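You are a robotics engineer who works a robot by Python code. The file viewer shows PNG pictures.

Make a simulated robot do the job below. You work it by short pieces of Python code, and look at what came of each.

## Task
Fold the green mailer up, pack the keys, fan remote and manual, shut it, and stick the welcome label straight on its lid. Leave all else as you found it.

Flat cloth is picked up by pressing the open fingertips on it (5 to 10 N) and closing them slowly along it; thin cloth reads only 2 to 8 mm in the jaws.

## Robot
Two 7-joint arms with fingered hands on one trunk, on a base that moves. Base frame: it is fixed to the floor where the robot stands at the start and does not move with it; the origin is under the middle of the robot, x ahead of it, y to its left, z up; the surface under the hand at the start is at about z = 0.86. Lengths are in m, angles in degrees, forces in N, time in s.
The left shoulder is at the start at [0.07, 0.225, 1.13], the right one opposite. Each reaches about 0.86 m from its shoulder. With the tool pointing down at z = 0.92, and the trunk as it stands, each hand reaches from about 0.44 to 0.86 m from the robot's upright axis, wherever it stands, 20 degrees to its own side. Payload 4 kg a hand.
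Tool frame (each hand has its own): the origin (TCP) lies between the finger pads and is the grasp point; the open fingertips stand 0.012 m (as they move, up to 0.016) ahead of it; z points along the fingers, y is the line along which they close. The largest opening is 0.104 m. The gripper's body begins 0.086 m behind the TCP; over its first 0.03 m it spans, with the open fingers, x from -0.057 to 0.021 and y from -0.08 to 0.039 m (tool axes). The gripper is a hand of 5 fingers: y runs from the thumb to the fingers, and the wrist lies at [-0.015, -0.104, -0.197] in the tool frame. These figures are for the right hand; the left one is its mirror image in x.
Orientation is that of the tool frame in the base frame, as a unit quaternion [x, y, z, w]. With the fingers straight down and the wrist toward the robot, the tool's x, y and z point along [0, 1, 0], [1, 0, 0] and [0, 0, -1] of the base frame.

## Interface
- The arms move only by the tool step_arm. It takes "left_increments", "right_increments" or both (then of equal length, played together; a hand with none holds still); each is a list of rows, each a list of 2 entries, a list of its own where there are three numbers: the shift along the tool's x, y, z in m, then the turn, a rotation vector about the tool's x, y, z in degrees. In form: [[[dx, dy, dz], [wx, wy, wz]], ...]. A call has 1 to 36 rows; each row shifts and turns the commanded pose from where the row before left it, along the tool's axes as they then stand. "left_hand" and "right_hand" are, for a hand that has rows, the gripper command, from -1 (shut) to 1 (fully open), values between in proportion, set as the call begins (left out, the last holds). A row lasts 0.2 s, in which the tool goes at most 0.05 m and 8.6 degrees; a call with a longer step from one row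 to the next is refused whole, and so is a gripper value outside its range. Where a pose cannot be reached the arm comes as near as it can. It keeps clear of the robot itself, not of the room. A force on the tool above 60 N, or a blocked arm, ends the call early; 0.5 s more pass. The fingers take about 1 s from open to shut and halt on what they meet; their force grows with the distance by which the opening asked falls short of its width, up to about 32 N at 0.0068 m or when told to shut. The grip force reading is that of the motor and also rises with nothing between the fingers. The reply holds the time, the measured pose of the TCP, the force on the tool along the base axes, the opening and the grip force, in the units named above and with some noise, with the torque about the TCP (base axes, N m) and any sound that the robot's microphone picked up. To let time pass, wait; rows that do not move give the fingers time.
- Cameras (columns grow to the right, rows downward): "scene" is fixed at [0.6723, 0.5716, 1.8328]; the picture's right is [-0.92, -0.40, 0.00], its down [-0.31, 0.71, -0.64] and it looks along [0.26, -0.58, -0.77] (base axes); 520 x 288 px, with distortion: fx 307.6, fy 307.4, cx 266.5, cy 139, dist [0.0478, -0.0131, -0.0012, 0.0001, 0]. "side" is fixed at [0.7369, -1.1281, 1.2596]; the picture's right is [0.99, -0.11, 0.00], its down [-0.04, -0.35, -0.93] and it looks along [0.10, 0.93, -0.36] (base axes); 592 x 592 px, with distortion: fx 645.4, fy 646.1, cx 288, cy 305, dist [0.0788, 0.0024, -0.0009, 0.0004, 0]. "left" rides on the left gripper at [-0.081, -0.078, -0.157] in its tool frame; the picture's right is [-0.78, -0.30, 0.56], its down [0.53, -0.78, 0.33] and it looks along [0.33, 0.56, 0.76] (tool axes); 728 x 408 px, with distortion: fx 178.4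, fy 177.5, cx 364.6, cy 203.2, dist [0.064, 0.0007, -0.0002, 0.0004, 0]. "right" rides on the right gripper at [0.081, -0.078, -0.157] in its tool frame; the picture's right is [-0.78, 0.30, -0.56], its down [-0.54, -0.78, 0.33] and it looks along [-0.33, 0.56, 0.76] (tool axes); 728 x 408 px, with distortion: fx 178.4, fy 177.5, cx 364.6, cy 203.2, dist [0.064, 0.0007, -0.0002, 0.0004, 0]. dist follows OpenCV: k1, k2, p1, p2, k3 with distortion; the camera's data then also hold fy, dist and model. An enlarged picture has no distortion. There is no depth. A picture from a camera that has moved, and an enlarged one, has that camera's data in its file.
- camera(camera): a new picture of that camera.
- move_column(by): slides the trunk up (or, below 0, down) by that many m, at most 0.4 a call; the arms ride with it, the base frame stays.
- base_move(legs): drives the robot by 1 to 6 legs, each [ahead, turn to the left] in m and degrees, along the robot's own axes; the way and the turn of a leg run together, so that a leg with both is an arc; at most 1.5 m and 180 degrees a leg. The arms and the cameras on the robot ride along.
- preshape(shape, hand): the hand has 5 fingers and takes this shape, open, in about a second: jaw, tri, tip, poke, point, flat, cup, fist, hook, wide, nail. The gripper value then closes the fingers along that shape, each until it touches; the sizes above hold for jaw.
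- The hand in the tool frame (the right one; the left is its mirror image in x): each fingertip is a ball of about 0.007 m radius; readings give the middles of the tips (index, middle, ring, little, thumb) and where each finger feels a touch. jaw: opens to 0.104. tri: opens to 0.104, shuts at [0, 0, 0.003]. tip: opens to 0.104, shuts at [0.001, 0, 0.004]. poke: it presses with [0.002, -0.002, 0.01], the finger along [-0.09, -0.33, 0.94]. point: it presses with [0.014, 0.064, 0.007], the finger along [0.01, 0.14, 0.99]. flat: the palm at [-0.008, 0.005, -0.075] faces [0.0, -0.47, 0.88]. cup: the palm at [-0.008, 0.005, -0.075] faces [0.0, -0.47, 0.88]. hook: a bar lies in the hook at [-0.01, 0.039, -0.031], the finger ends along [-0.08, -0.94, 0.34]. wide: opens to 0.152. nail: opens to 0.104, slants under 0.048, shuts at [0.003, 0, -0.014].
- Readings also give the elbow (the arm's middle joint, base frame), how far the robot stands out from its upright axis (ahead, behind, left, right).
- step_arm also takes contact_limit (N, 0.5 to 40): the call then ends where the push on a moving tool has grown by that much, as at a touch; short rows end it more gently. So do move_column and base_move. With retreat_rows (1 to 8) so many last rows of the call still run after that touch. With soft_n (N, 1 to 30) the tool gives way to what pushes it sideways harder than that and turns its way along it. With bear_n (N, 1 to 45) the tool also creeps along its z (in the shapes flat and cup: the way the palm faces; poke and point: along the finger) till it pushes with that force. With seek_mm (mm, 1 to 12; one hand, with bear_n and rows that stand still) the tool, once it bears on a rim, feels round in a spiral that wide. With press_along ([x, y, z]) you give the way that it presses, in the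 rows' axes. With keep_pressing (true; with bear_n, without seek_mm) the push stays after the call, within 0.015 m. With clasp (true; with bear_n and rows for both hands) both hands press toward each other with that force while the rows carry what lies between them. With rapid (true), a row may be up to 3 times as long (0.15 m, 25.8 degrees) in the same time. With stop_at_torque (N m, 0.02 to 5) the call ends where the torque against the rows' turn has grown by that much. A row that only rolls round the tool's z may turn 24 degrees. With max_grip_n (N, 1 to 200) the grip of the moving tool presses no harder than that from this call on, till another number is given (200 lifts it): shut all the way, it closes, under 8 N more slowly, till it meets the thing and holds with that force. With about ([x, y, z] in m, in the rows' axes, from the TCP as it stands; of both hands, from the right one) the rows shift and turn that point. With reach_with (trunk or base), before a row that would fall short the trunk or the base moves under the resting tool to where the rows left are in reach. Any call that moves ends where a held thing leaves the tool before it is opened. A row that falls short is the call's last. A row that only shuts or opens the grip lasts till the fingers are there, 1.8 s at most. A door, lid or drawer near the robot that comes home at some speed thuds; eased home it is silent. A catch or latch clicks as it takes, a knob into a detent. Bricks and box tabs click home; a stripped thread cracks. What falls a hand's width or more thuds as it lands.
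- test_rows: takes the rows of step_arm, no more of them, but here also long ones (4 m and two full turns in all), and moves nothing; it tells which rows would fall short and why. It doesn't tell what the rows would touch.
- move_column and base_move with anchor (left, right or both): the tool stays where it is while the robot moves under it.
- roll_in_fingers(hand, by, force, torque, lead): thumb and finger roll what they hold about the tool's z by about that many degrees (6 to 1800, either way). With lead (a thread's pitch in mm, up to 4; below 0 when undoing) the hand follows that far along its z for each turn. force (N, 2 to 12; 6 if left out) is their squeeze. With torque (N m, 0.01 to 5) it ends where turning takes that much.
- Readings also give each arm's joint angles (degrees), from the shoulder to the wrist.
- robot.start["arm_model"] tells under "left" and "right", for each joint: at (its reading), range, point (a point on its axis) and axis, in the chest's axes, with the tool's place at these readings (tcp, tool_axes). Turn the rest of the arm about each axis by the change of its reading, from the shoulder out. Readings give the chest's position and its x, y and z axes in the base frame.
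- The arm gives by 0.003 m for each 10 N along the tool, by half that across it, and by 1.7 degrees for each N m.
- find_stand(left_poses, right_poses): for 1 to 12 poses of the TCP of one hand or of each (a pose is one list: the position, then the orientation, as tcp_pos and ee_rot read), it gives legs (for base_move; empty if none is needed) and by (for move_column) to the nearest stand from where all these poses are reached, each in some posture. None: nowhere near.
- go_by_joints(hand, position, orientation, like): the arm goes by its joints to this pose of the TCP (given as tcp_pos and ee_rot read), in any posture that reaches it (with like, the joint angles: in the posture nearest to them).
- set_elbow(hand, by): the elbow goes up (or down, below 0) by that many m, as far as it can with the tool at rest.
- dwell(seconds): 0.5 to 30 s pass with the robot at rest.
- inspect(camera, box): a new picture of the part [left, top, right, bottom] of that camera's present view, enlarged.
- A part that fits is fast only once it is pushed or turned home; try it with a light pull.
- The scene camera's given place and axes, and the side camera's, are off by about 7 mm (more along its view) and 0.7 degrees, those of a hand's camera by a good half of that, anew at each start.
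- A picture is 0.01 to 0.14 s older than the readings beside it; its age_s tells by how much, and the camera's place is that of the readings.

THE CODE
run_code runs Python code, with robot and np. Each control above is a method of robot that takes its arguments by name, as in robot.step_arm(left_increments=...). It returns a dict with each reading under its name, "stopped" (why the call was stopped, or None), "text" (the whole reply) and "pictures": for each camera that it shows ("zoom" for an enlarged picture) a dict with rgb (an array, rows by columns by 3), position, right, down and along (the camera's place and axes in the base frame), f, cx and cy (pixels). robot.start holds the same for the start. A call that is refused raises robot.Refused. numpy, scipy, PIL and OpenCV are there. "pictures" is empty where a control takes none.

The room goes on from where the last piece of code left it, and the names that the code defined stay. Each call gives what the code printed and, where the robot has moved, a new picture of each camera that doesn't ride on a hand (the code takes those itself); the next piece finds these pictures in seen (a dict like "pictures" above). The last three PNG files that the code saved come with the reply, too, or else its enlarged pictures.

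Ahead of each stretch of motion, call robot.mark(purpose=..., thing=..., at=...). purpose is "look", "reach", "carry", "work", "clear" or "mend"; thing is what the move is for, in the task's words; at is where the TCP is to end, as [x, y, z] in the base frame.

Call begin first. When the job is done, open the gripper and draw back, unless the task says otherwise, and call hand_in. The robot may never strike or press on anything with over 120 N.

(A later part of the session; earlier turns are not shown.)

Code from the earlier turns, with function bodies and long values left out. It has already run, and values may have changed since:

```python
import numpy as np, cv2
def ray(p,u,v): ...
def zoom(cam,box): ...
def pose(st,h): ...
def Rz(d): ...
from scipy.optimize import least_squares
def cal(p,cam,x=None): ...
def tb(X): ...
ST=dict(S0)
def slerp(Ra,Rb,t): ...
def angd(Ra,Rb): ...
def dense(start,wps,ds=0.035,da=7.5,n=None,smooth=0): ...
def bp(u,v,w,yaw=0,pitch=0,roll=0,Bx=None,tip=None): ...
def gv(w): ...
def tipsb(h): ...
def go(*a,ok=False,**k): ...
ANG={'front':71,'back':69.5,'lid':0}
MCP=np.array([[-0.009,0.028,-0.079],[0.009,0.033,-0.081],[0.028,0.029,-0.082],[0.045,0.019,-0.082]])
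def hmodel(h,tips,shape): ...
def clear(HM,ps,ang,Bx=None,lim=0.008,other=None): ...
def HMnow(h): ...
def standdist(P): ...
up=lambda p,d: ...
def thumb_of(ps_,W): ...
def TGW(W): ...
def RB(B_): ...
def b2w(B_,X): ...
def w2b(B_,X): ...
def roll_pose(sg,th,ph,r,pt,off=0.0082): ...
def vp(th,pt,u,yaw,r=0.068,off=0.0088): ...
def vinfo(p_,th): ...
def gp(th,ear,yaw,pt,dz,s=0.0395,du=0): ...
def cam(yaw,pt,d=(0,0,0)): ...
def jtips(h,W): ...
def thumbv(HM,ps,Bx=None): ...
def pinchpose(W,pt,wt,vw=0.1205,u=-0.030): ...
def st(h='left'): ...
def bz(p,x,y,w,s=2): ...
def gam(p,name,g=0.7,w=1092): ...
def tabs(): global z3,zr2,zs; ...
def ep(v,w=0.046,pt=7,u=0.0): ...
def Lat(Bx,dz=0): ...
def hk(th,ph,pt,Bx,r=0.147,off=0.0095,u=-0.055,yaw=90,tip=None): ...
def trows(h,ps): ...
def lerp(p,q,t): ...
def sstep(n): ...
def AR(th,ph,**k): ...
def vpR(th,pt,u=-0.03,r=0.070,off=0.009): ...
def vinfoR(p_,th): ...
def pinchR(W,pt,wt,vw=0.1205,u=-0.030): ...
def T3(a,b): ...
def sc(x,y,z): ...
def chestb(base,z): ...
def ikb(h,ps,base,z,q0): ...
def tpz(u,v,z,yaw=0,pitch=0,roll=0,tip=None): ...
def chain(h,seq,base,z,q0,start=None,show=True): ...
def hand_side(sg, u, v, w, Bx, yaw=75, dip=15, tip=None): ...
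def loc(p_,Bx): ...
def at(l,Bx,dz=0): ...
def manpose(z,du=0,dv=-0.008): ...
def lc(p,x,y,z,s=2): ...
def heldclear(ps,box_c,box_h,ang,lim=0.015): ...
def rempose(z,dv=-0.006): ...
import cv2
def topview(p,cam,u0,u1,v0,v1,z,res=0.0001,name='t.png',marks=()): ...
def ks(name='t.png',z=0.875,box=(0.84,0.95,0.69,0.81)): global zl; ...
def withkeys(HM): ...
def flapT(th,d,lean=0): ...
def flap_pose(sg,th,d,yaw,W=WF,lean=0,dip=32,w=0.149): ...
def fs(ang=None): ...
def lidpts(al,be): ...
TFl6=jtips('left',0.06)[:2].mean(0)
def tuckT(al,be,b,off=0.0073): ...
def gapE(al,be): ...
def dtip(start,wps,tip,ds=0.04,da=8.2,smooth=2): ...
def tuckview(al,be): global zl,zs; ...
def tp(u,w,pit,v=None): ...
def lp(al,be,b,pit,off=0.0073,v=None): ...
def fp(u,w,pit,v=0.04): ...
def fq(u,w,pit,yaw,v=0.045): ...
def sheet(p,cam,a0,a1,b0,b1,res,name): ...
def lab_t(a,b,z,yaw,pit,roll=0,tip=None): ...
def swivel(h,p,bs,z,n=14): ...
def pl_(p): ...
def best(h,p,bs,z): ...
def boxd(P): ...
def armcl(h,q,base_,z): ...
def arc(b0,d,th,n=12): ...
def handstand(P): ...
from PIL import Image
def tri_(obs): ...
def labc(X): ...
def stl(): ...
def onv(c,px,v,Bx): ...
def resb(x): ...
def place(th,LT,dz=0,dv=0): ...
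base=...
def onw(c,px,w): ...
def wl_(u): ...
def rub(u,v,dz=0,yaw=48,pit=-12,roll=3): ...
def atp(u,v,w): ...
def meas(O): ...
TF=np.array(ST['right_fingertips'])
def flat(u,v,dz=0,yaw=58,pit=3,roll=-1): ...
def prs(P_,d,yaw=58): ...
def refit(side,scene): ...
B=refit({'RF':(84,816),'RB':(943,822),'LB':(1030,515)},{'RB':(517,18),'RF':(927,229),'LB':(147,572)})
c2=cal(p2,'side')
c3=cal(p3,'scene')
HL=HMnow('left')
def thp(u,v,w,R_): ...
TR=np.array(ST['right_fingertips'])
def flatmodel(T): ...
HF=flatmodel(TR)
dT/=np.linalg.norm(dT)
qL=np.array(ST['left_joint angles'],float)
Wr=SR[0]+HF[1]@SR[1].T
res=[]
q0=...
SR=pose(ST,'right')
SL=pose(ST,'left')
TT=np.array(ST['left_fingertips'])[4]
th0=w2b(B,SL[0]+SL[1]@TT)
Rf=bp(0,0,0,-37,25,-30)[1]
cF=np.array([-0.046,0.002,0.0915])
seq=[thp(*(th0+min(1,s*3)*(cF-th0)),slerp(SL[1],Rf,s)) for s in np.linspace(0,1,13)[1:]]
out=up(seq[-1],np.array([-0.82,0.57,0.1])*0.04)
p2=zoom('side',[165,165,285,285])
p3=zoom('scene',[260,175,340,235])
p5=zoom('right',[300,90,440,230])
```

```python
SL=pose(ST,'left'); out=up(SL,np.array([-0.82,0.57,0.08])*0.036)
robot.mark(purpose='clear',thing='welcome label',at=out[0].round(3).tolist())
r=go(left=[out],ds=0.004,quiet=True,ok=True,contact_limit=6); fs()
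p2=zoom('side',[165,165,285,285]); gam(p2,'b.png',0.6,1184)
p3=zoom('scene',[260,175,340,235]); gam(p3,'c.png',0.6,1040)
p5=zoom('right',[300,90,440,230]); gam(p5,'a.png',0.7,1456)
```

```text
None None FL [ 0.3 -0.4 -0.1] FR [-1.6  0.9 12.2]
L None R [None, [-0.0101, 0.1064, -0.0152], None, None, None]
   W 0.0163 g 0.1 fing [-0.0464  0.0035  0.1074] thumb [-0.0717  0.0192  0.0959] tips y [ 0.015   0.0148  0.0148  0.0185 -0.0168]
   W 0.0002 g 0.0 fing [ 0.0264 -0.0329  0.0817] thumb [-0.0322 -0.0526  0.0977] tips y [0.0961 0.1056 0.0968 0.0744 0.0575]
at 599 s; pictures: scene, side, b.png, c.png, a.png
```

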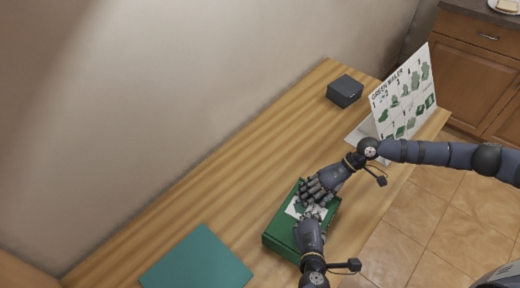

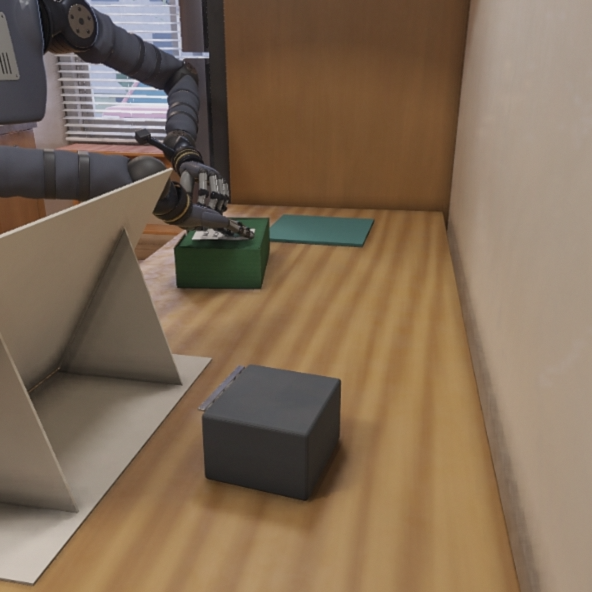

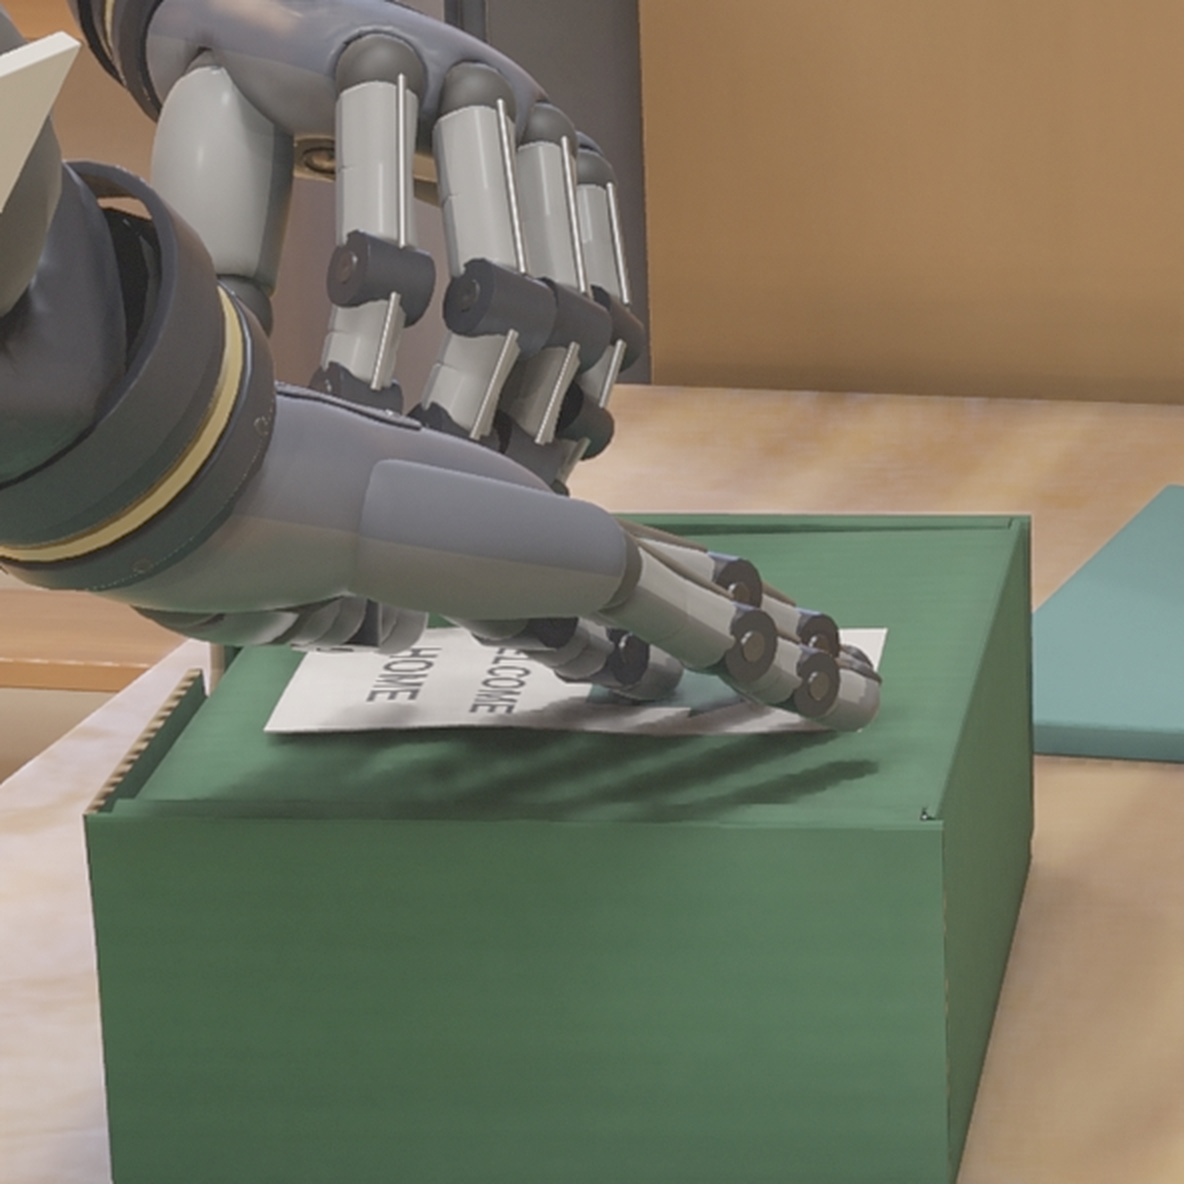

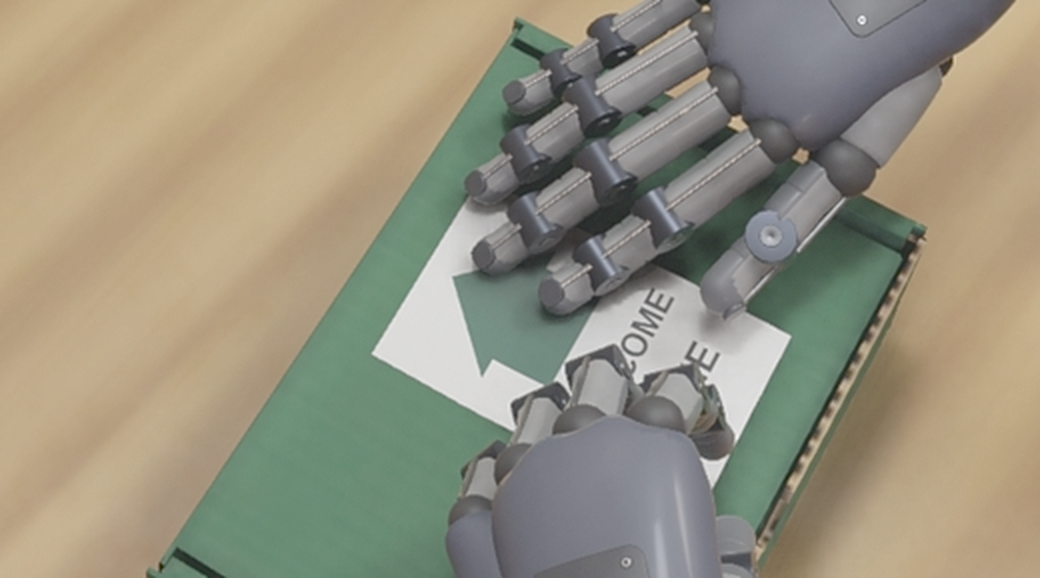

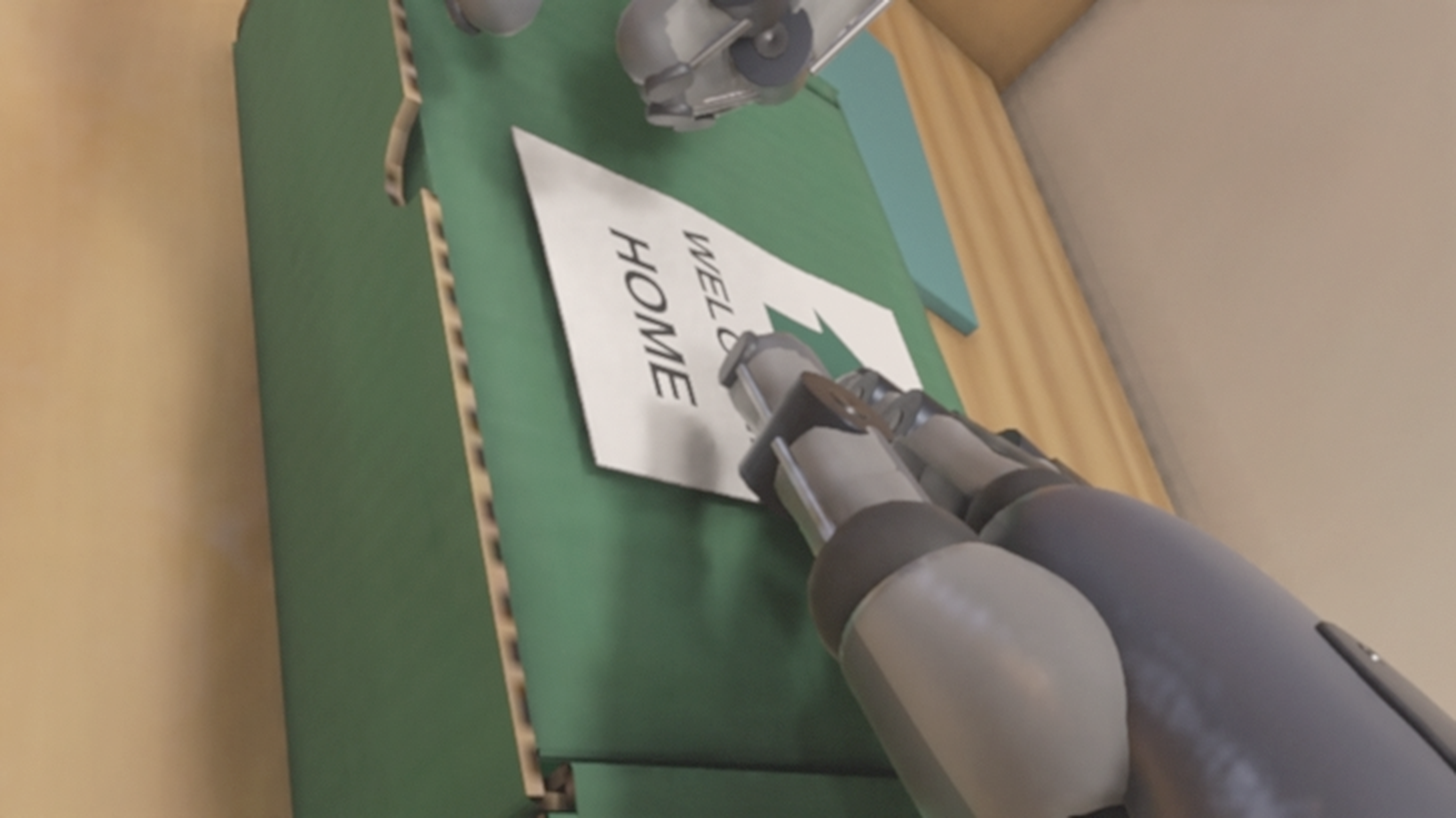

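```python
M=meas({'FL':((887,629),(372,354)),'NR':((264,732),(792,336))})
print(TFl6)
SL=pose(ST,'left'); hold=bp(-0.005,0.1135,0.0785+0.007,-90,38,0,tip=TFl6); holdh=up(hold,[0,0.004,0.035])
mid=(up(SL,[0.005,0.03,0.035])[0],slerp(SL[1],hold[1],0.3))
wl=dense(SL,[mid,holdh],0.03,7.5,smooth=2); H6=hmodel('left',jtips('left',0.06),'jaw'); HL=HMnow('left')
q0=np.array(ST['left_joint angles'],float)
for P_ in wl+[hold,up(hold,[0,0,-0.01])]:
    q0,e,m,el=ikb('left',P_,base,1.31,q0); print(round(m),round(e,4),tb(el).round(2),np.round(armcl('left',q0,base,1.31),3)[:2],clear(HL,P_,ANG,lim=0.01),'|',clear(H6,P_,ANG,lim=0.006)[:90])
print(trows('left',wl+dense(holdh,[up(hold,[0,0,-0.02])]))[:200])
qr=np.array(ST['right_joint angles'],float)
for yw,pt in ((70,16),(70,12),(60,16)):
  q0=qr.copy(); prev=pose(ST,'right')
  for nm,P_ in (('a',flat(0.05,0.012,yaw=yw,pit=pt)),('b',flat(-0.03,0.03,yaw=yw,pit=pt)),('c',flat(-0.03,-0.055,yaw=yw,pit=pt)),('d',flat(0.048,-0.055,yaw=yw,pit=pt))):
    for d_ in dense(prev,[P_],0.03,8): q0,e,m,el=ikb('right',d_,base,1.31,q0)
    prev=P_; print(yw,pt,nm,q0.round(),round(e,4),round(m),tb(el).round(2),np.round(armcl('right',q0,base,1.31),3),(standdist(P_[0]+HF[1]@P_[1].T)-HF[2]).min().round(3))
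```

```text
FL [0.0561 0.0197 0.0766] [0.0002, 0.0002]
NR [-0.0565 -0.06    0.0756] [0.0001, 0.0001]
[0.0025 0.037  0.0047]
18 0.0 [0.45 0.8  1.22] [0.128 0.174]  | 
19 0.0 [0.42 0.81 1.21] [0.144 0.181]  | 
23 0.0 [0.35 0.79 1.13] [0.156 0.178]  | 
29 0.0 [0.34 0.78 1.11] [0.168 0.169]  | 
34 0.0 [0.33 0.77 1.1 ] [0.181 0.16 ]  | 
41 0.0 [0.34 0.76 1.1 ] [0.196 0.152]  | 
39 0.0 [0.35 0.76 1.1 ] [0.211 0.144]  | 
40 0.0 [0.35 0.75 1.08] [0.194 0.109] middle3-outL:3 index3-outL:4 middle3-spL:4 index3-spL:6 ring3-outL:6 middle2-spL:7 ring3-spL:7 middle2-outL:7 index3-feL:8 middle3-inL:9 index2-outL:9 index2-spL:9 index3-inL:10 | middle3-spL:-1 index3-spL:-1 middle3-inL:0 index3-inL:1 middle3-outL:1 index3-outL:2 ring3
40 0.0 [0.35 0.74 1.08] [0.191 0.099] middle2-outL:0 middle3-outL:1 middle2-spL:1 middle3-spL:2 index3-outL:4 index2-outL:5 ring2-outL:5 ring3-outL:5 index3-feL:6 ring2-spL:6 middle2-inL:6 index2-spL:6 index3-spL:7 ring3-spL:7 middle3-inL:7 middle3-beL:8 ring3-beL:9 index3-inL:10 | index3-inL:-7 middle3-inL:-7 ring3-spL:-7 index3-spL:-7 middle3-spL:-7 ring3-inL:-6 ring3-
every row is in reach
left fingertips at the last pose, as now bent (base frame): [[0.756, 0.26, 0.912], [0.773, 0.258, 0.912], [0.789, 0.257, 0.914], [0.806, 0.26, 0.926], [0.765, 0.284, 0.893]]
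70 16 a [ 55.  -1. -70.  45. 105. -57. -79.] 0.0 22 [0.39 0.01 1.13] [0.108 0.148 0.126] 0.138
70 16 b [ 50.  13. -77.  74.  98. -48. -63.] 0.0 36 [ 0.34 -0.05  1.11] [0.1   0.146 0.152] 0.161
70 16 c [ 51.  19. -72.  69. 105. -55. -75.] 0.0 42 [ 0.33 -0.08  1.11] [0.161 0.146 0.076] 0.082
70 16 d [ 58.   2. -69.  40. 110. -62. -87.] 0.0 25 [ 0.39 -0.01  1.14] [0.159 0.148 0.064] 0.071
70 12 a [ 57.  -1. -73.  48. 101. -57. -73.] 0.0 22 [0.4  0.01 1.14] [0.117 0.165 0.134] 0.147
70 12 b [ 53.  13. -79.  76.  94. -49. -57.] 0.0 36 [ 0.35 -0.06  1.12] [0.109 0.163 0.161] 0.172
70 12 c [ 54.  19. -74.  72. 102. -55. -69.] 0.0 42 [ 0.33 -0.09  1.13] [0.164 0.163 0.087] 0.093
70 12 d [ 59.   3. -71.  43. 107. -61. -82.] 0.0 26 [ 0.39 -0.02  1.15] [0.163 0.165 0.073] 0.08
60 16 a [ 51.   6. -72.  62.  94. -45. -60.] 0.0 29 [ 0.36 -0.02  1.11] [0.096 0.148 0.144] 0.156
60 16 b [ 48.  17. -78.  85.  83. -39. -43.] 0.0 40 [ 0.32 -0.07  1.1 ] [0.105 0.146 0.18 ] 0.189
60 16 c [ 48.  24. -73.  81.  96. -44. -59.] 0.0 47 [ 0.3  -0.1   1.11] [0.157 0.146 0.109] 0.115
60 16 d [ 53.  11. -70.  59. 101. -50. -69.] 0.0 34 [ 0.36 -0.05  1.12] [0.144 0.148 0.084] 0.09
at 599 s; pictures: scene, side
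```

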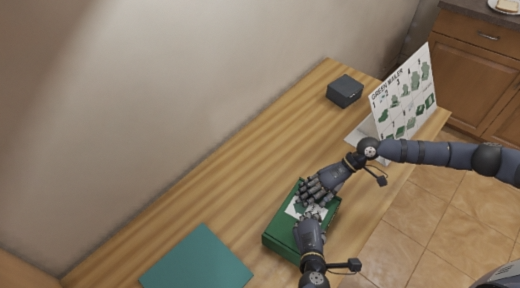

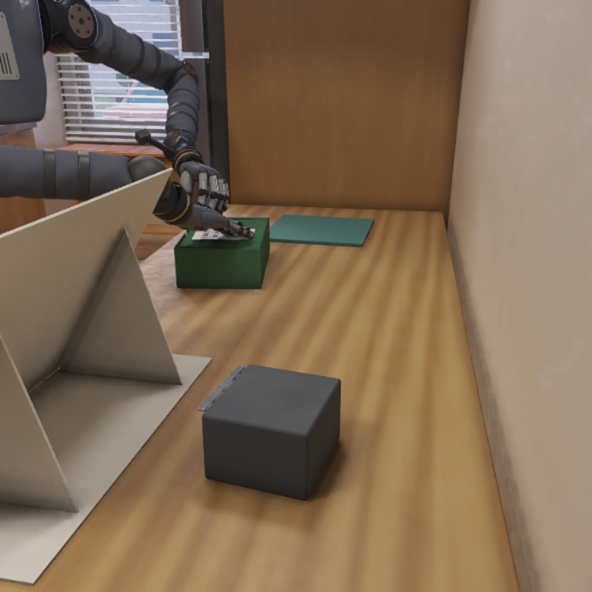

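```python
print(tb(np.array(ST['left_elbow'])).round(3))
robot.mark(purpose='reach',thing='green mailer',at=hold[0].round(3).tolist())
r=go(left=wl[:2],quiet=True,ok=True)
r=go(left=wl[2:]+[up(hold,[0,0,0.008])],quiet=True,ok=True,left_hand=gv(0.06),max_grip_n=24,start={'left':wl[1]}); print(tb(np.array(ST['left_elbow'])).round(3)); fs()
p2=zoom('side',[165,165,285,285]); gam(p2,'b.png',0.6,1184)
p3=zoom('scene',[260,175,340,235]); gam(p3,'c.png',0.6,1040)
```

```text
[0.462 0.783 1.197]
[0.354 0.747 1.085]
None None FL [ 0.2 -0.9 -0.2] FR [-1.7 -0.1 12.7]
L None R [None, [-0.0097, 0.1055, -0.0157], None, None, None]
   W 0.0584 g 0.0 fing [-0.0059  0.1152  0.0942] thumb [-0.0087  0.175   0.048 ] tips y [ 0.0364  0.0371  0.0382  0.0388 -0.0389]
   W 0.0002 g 0.1 fing [ 0.0271 -0.0353  0.0822] thumb [-0.0318 -0.0546  0.0966] tips y [0.0962 0.1055 0.0968 0.0738 0.0575]
at 602 s; pictures: scene, side, b.png, c.png
```

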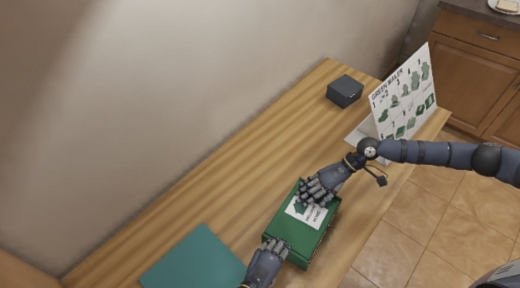

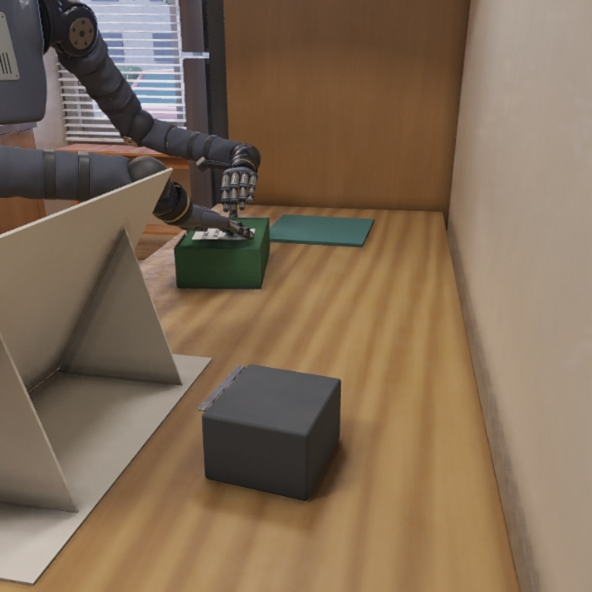

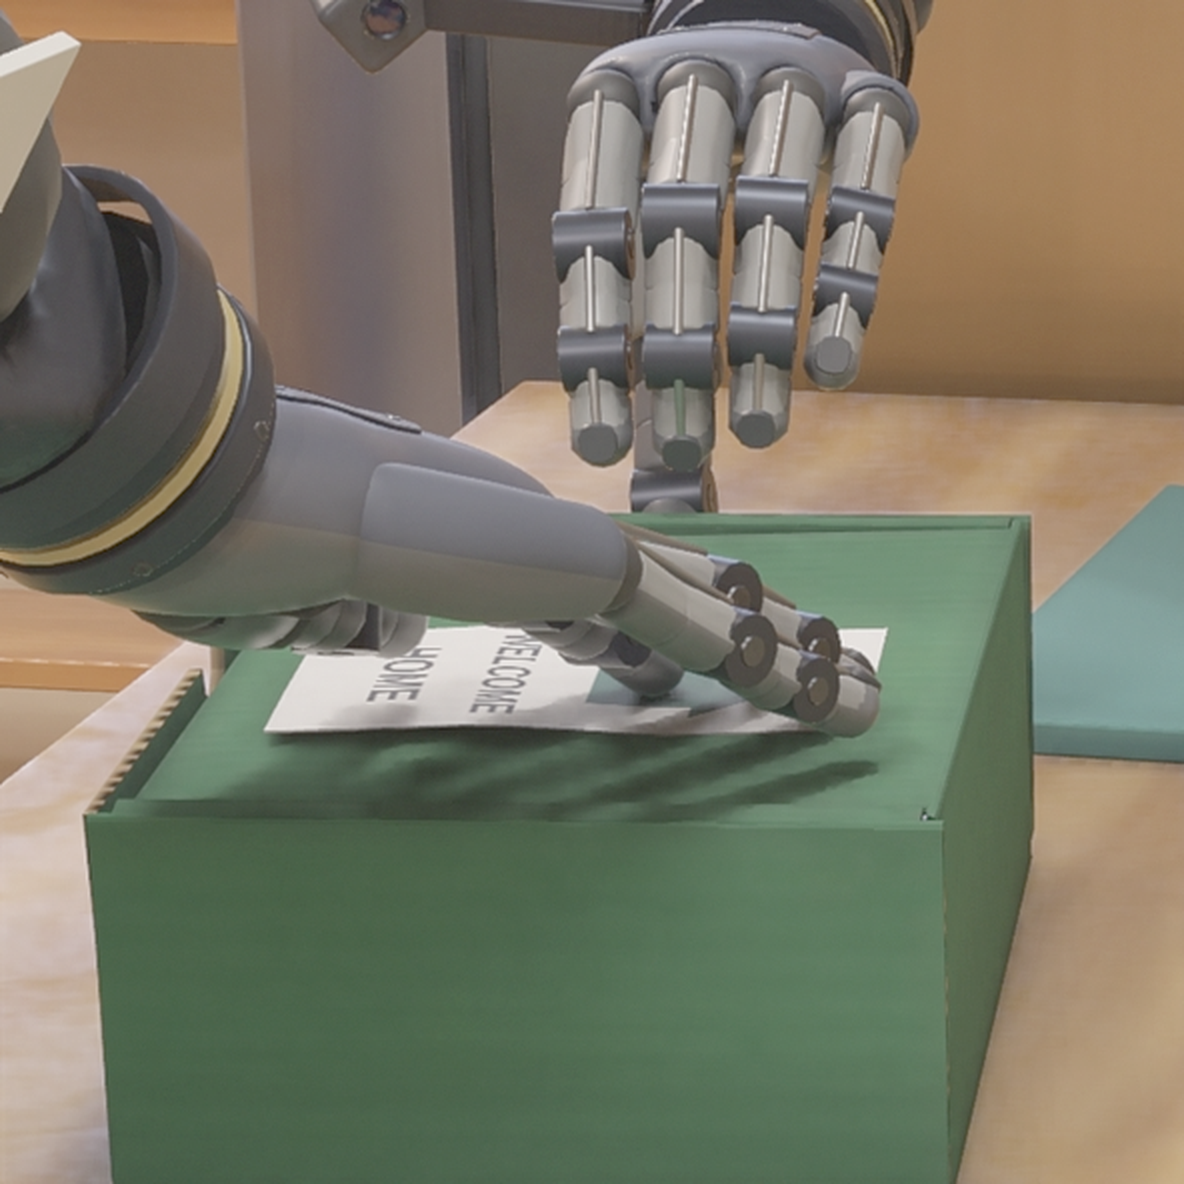

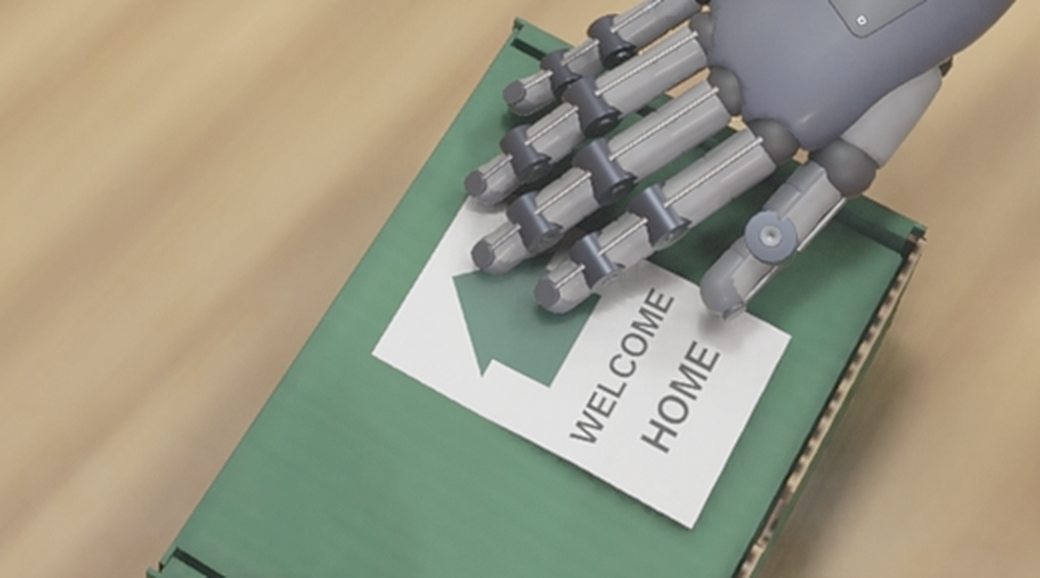

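```python
SL=pose(ST,'left')
robot.mark(purpose='work',thing='green mailer',at=hold[0].round(3).tolist())
r=go(left=[up(SL,[0,-0.001,-0.009]),up(SL,[0,0.001,-0.028])],ds=0.006,quiet=True,ok=True); fs()
SR=pose(ST,'right'); m0=w2b(B,SR[0]+SR[1]@TF[1]); dz0=m0[2]-(wl_(m0[0])+0.0095); print(m0.round(4),dz0)
def fl(u,v,dz=0,yaw=66,pit=14): return flat(u,v,dz0+dz,yaw,pit,-1)
e1=fl(-0.027,-0.014); print([w2b(B,e1[0]+e1[1]@t).round(4).tolist() for t in TF],clear(HF,e1,ANG,lim=0.006))
def dn(P_): return (P_[1].T@np.array([0,0,-1.])).round(3).tolist()
robot.mark(purpose='work',thing='welcome label',at=e1[0].round(3).tolist())
seq=[flat(m0[0]+(-0.027-m0[0])*s,m0[1]+(-0.014-m0[1])*s,dz0,58+8*s,3+11*s,-1) for s in np.linspace(0,1,10)[1:]]
seq=[(p_[0],slerp(SR[1],p_[1],min(1,(i+1)/3))) for i,p_ in enumerate(seq)]
r=go(right=seq,quiet=True,ok=True,bear_n=8,press_along=dn(seq[4])); fs(); print(tipsb('right').round(4))
p2=zoom('side',[165,165,285,285]); gam(p2,'b.png',0.6,1184)
p3=zoom('scene',[260,175,340,235]); gam(p3,'c.png',0.6,1040)
```

```text
None None FL [ 0.6  4.8 22.4] FR [ 0.   1.2 11.8]
L [[-0.0056, 0.0403, 0.0084], [0.0109, 0.0439, 0.0116], None, None, None] R [None, [-0.0119, 0.1042, -0.0152], None, None, None]
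   W 0.0669 g 0.1 fing [-0.0046  0.1148  0.0828] thumb [-0.0076  0.1777  0.0302] tips y [ 0.0418  0.0443  0.0382  0.0388 -0.0389]
   W 0.0002 g 0.0 fing [ 0.0266 -0.0332  0.0819] thumb [-0.0326 -0.0528  0.0971] tips y [0.0962 0.1062 0.0968 0.0738 0.0575]
[ 0.0382 -0.0346  0.0806] -0.0024057686755452057
[[-0.052, -0.0143, 0.0807], [-0.027, -0.014, 0.0789], [-0.012, -0.0316, 0.0821], [-0.0011, -0.0638, 0.0851], [-0.0951, -0.042, 0.0933]] middle-lid:-8 ring-lid:-3 index-lid:-2 little-lid:1
None None FL [-0.3 -0.8 28.1] FR [ 2.4 -0.7  7.9]
L [[-0.0073, 0.0351, 0.008], [0.0101, 0.0386, 0.0117], None, None, None] R [None, [-0.008, 0.1014, -0.0115], None, None, None]
   W 0.0613 g 0.1 fing [-0.0052  0.1162  0.0829] thumb [-0.0068  0.1743  0.0337] tips y [ 0.0354  0.0391  0.0382  0.0388 -0.0389]
   W 0.0002 g 0.1 fing [-0.0389 -0.0185  0.0835] thumb [-0.0934 -0.0446  0.0996] tips y [0.0962 0.1026 0.0968 0.0738 0.0575]
[[-0.0494 -0.0182  0.0874]
 [-0.0285 -0.0187  0.0795]
 [-0.0091 -0.0362  0.0865]
 [-0.0011 -0.0668  0.0893]
 [-0.0934 -0.0446  0.0996]]
at 606 s; pictures: scene, side, b.png, c.png
```

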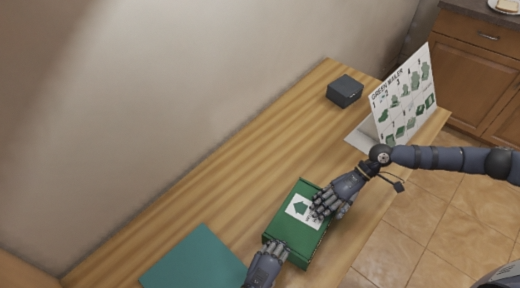

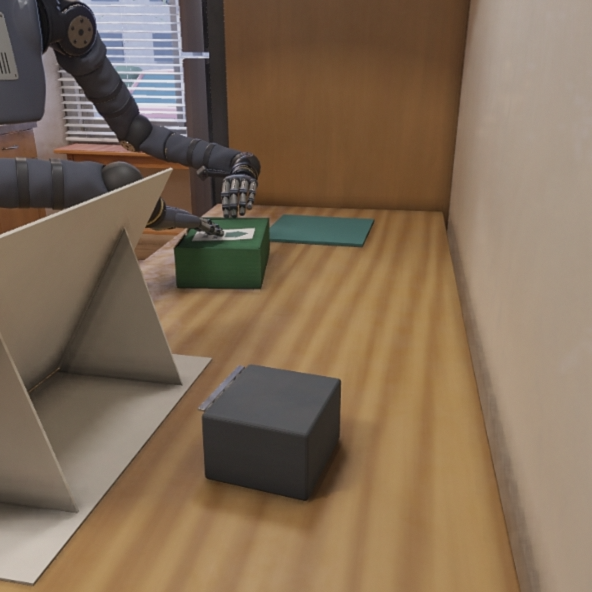

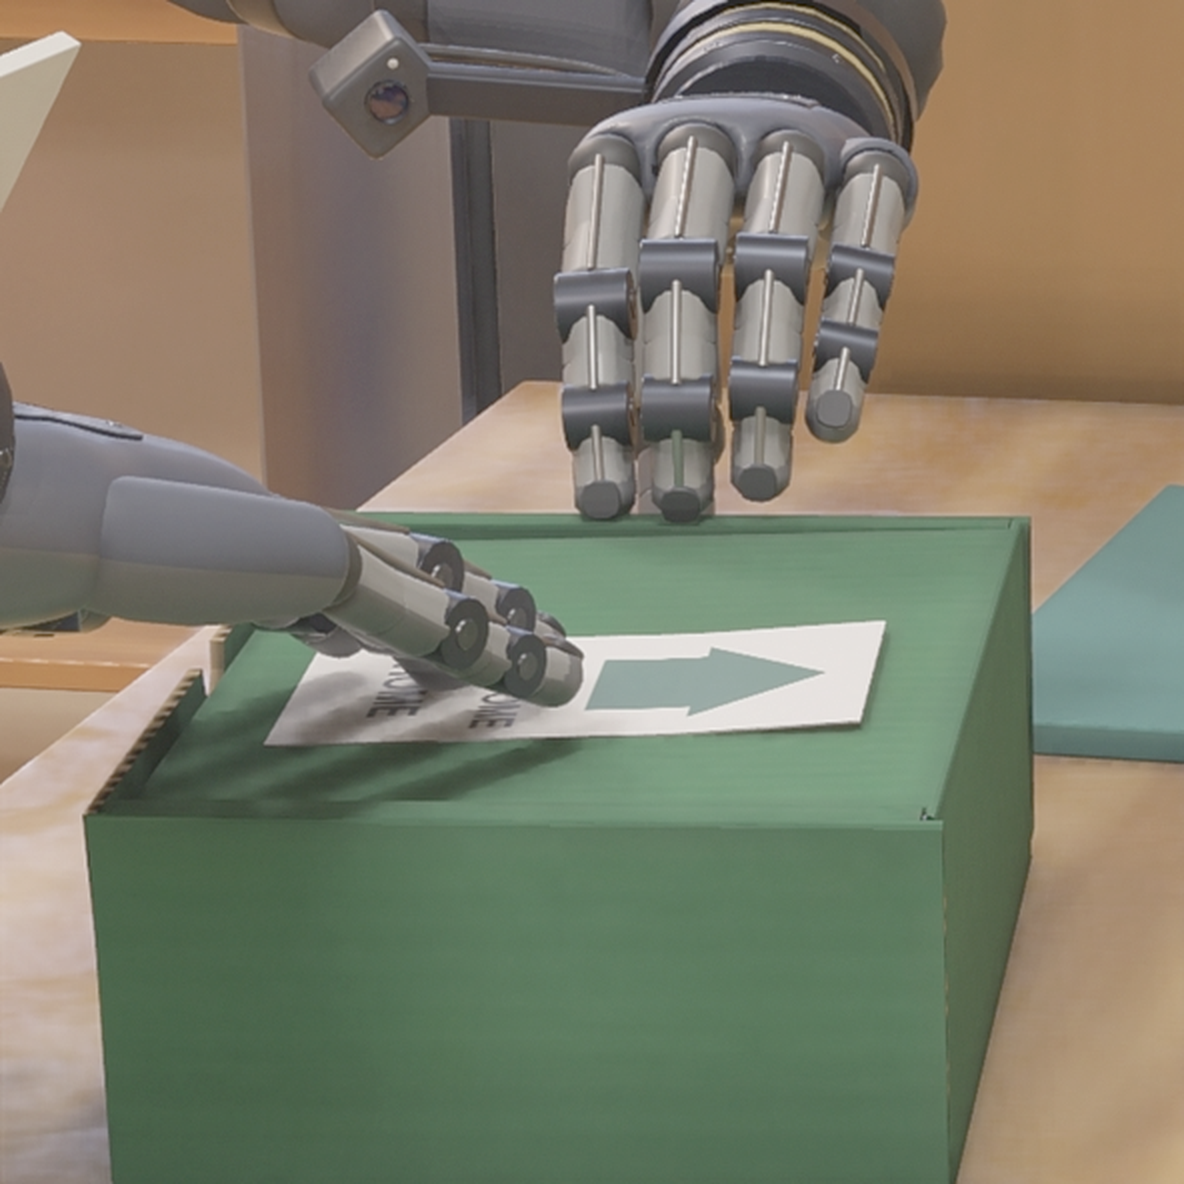

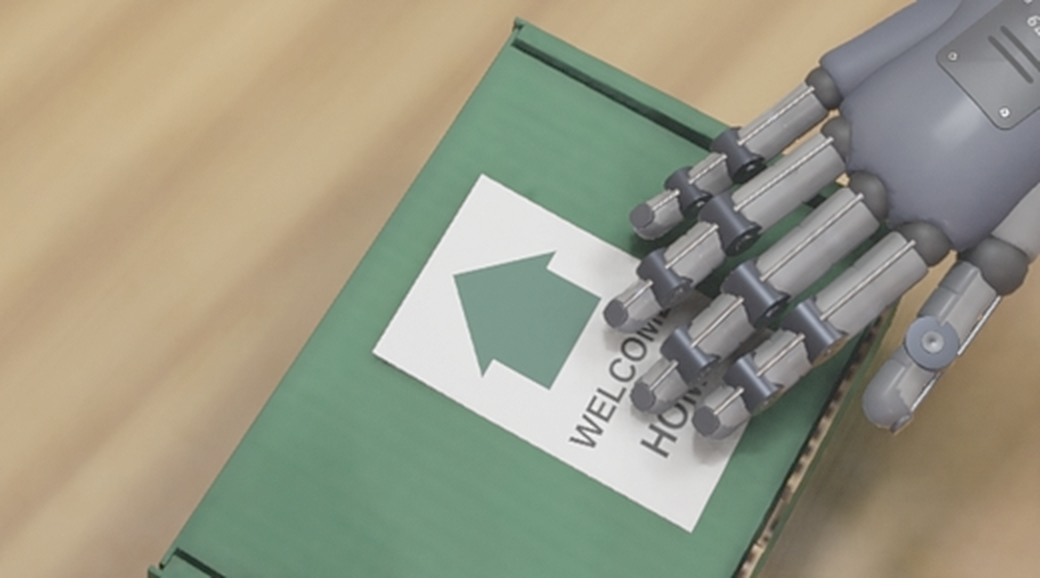

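```python
p7=zoom('side',[188,215,268,250]); gam(p7,'a.png',0.6,1400)
p1=robot.camera(camera='left')['pictures']['left']; Image.fromarray(p1['rgb']).save('b.png')
p5=robot.camera(camera='right')['pictures']['right']; Image.fromarray(p5['rgb']).save('c.png')
M=meas({'FL':((885,621),(372,352)),'FR':((861,722),(482,174))})
```

```text
FL [0.0559 0.0198 0.0782] [0.0004, 0.0004]
FR [ 0.0578 -0.0571  0.078 ] [0.0001, 0.0001]
FR FL angle 1.42 0.0769
at 606 s; pictures: a.png, b.png, c.png
```

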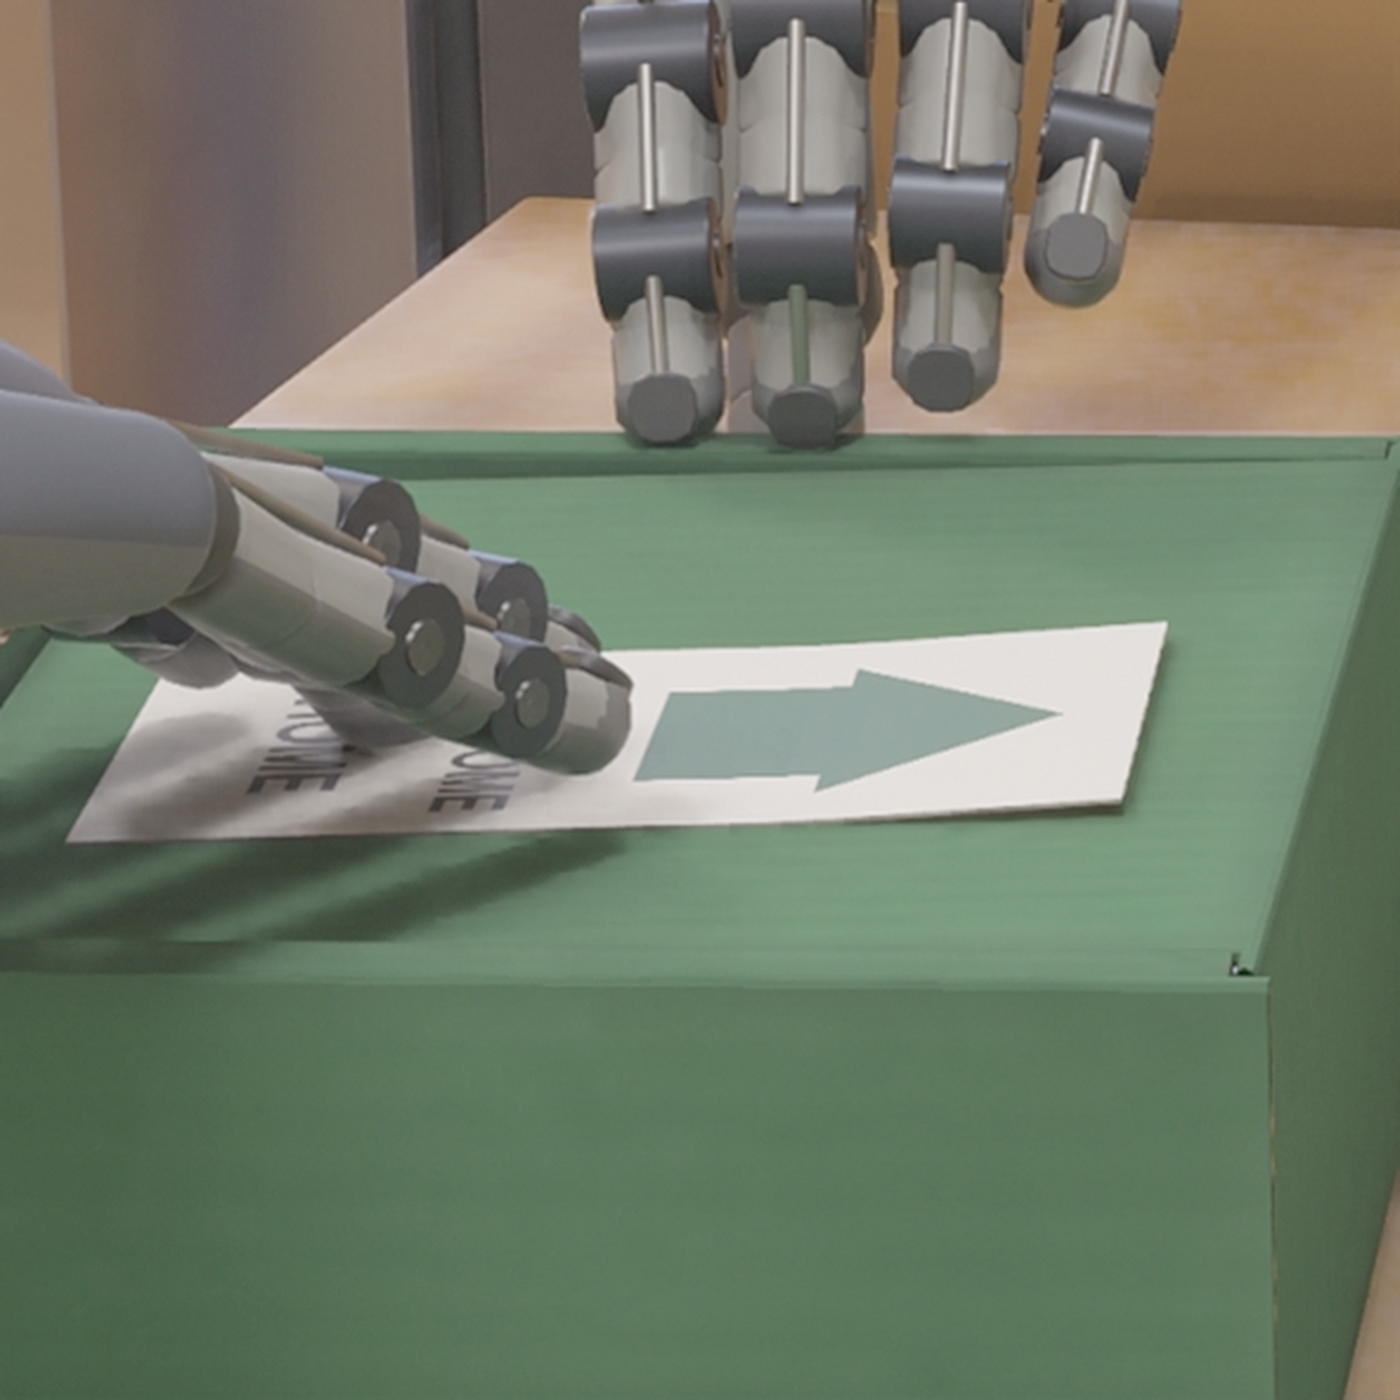

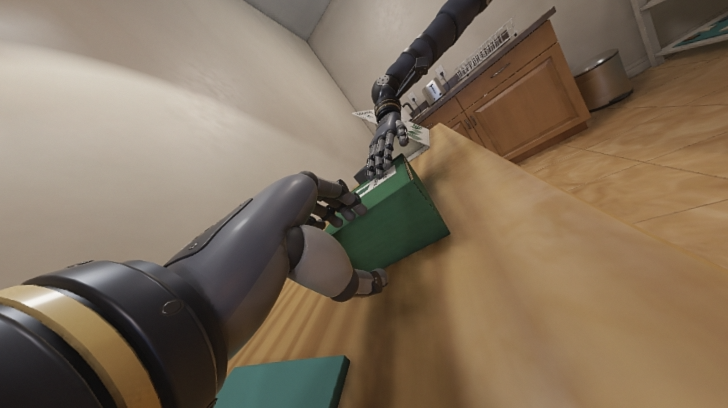

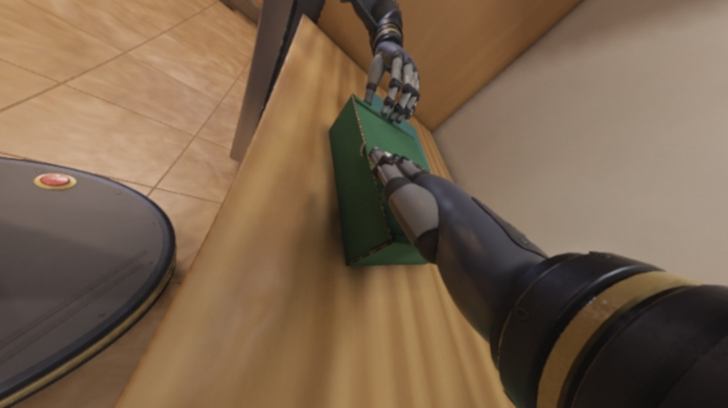

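```python
def proj_(c,X):
    D=X-np.array(c['position']); z=D@np.array(c['along']); return np.array([D@np.array(c['right'])/z*c['f']+c['cx'],D@np.array(c['down'])/z*c['f']+c['cy']]),c['f']/z
P,R=pose(ST,'right'); TR=np.array(ST['right_fingertips']); print(TR)
for p_,cam,nm in ((p3,'scene','a.png'),(p2,'side','b.png')):
    c=cal(p_,cam); im=cv2.resize(np.asarray(p_['rgb']),None,fx=3,fy=3,interpolation=cv2.INTER_CUBIC); im=np.clip(255*(im/255.)**0.6,0,255).astype(np.uint8).copy()
    for t in TR:
        x,k=proj_(c,P+R@t); cv2.circle(im,tuple(int(round((v+0.5)*3)) for v in x),int(0.007*k*3),(255,0,0),1)
    if cam=='side': im=im[750:1200,300:1400]
    Image.fromarray(im).save(nm)
```

```text
[[ 0.0107  0.0962 -0.0255]
 [-0.0084  0.1026 -0.0158]
 [-0.0334  0.0968 -0.0243]
 [-0.0536  0.0738 -0.0325]
 [ 0.0393  0.0575 -0.0472]]
at 606 s; pictures: a.png, b.png
```

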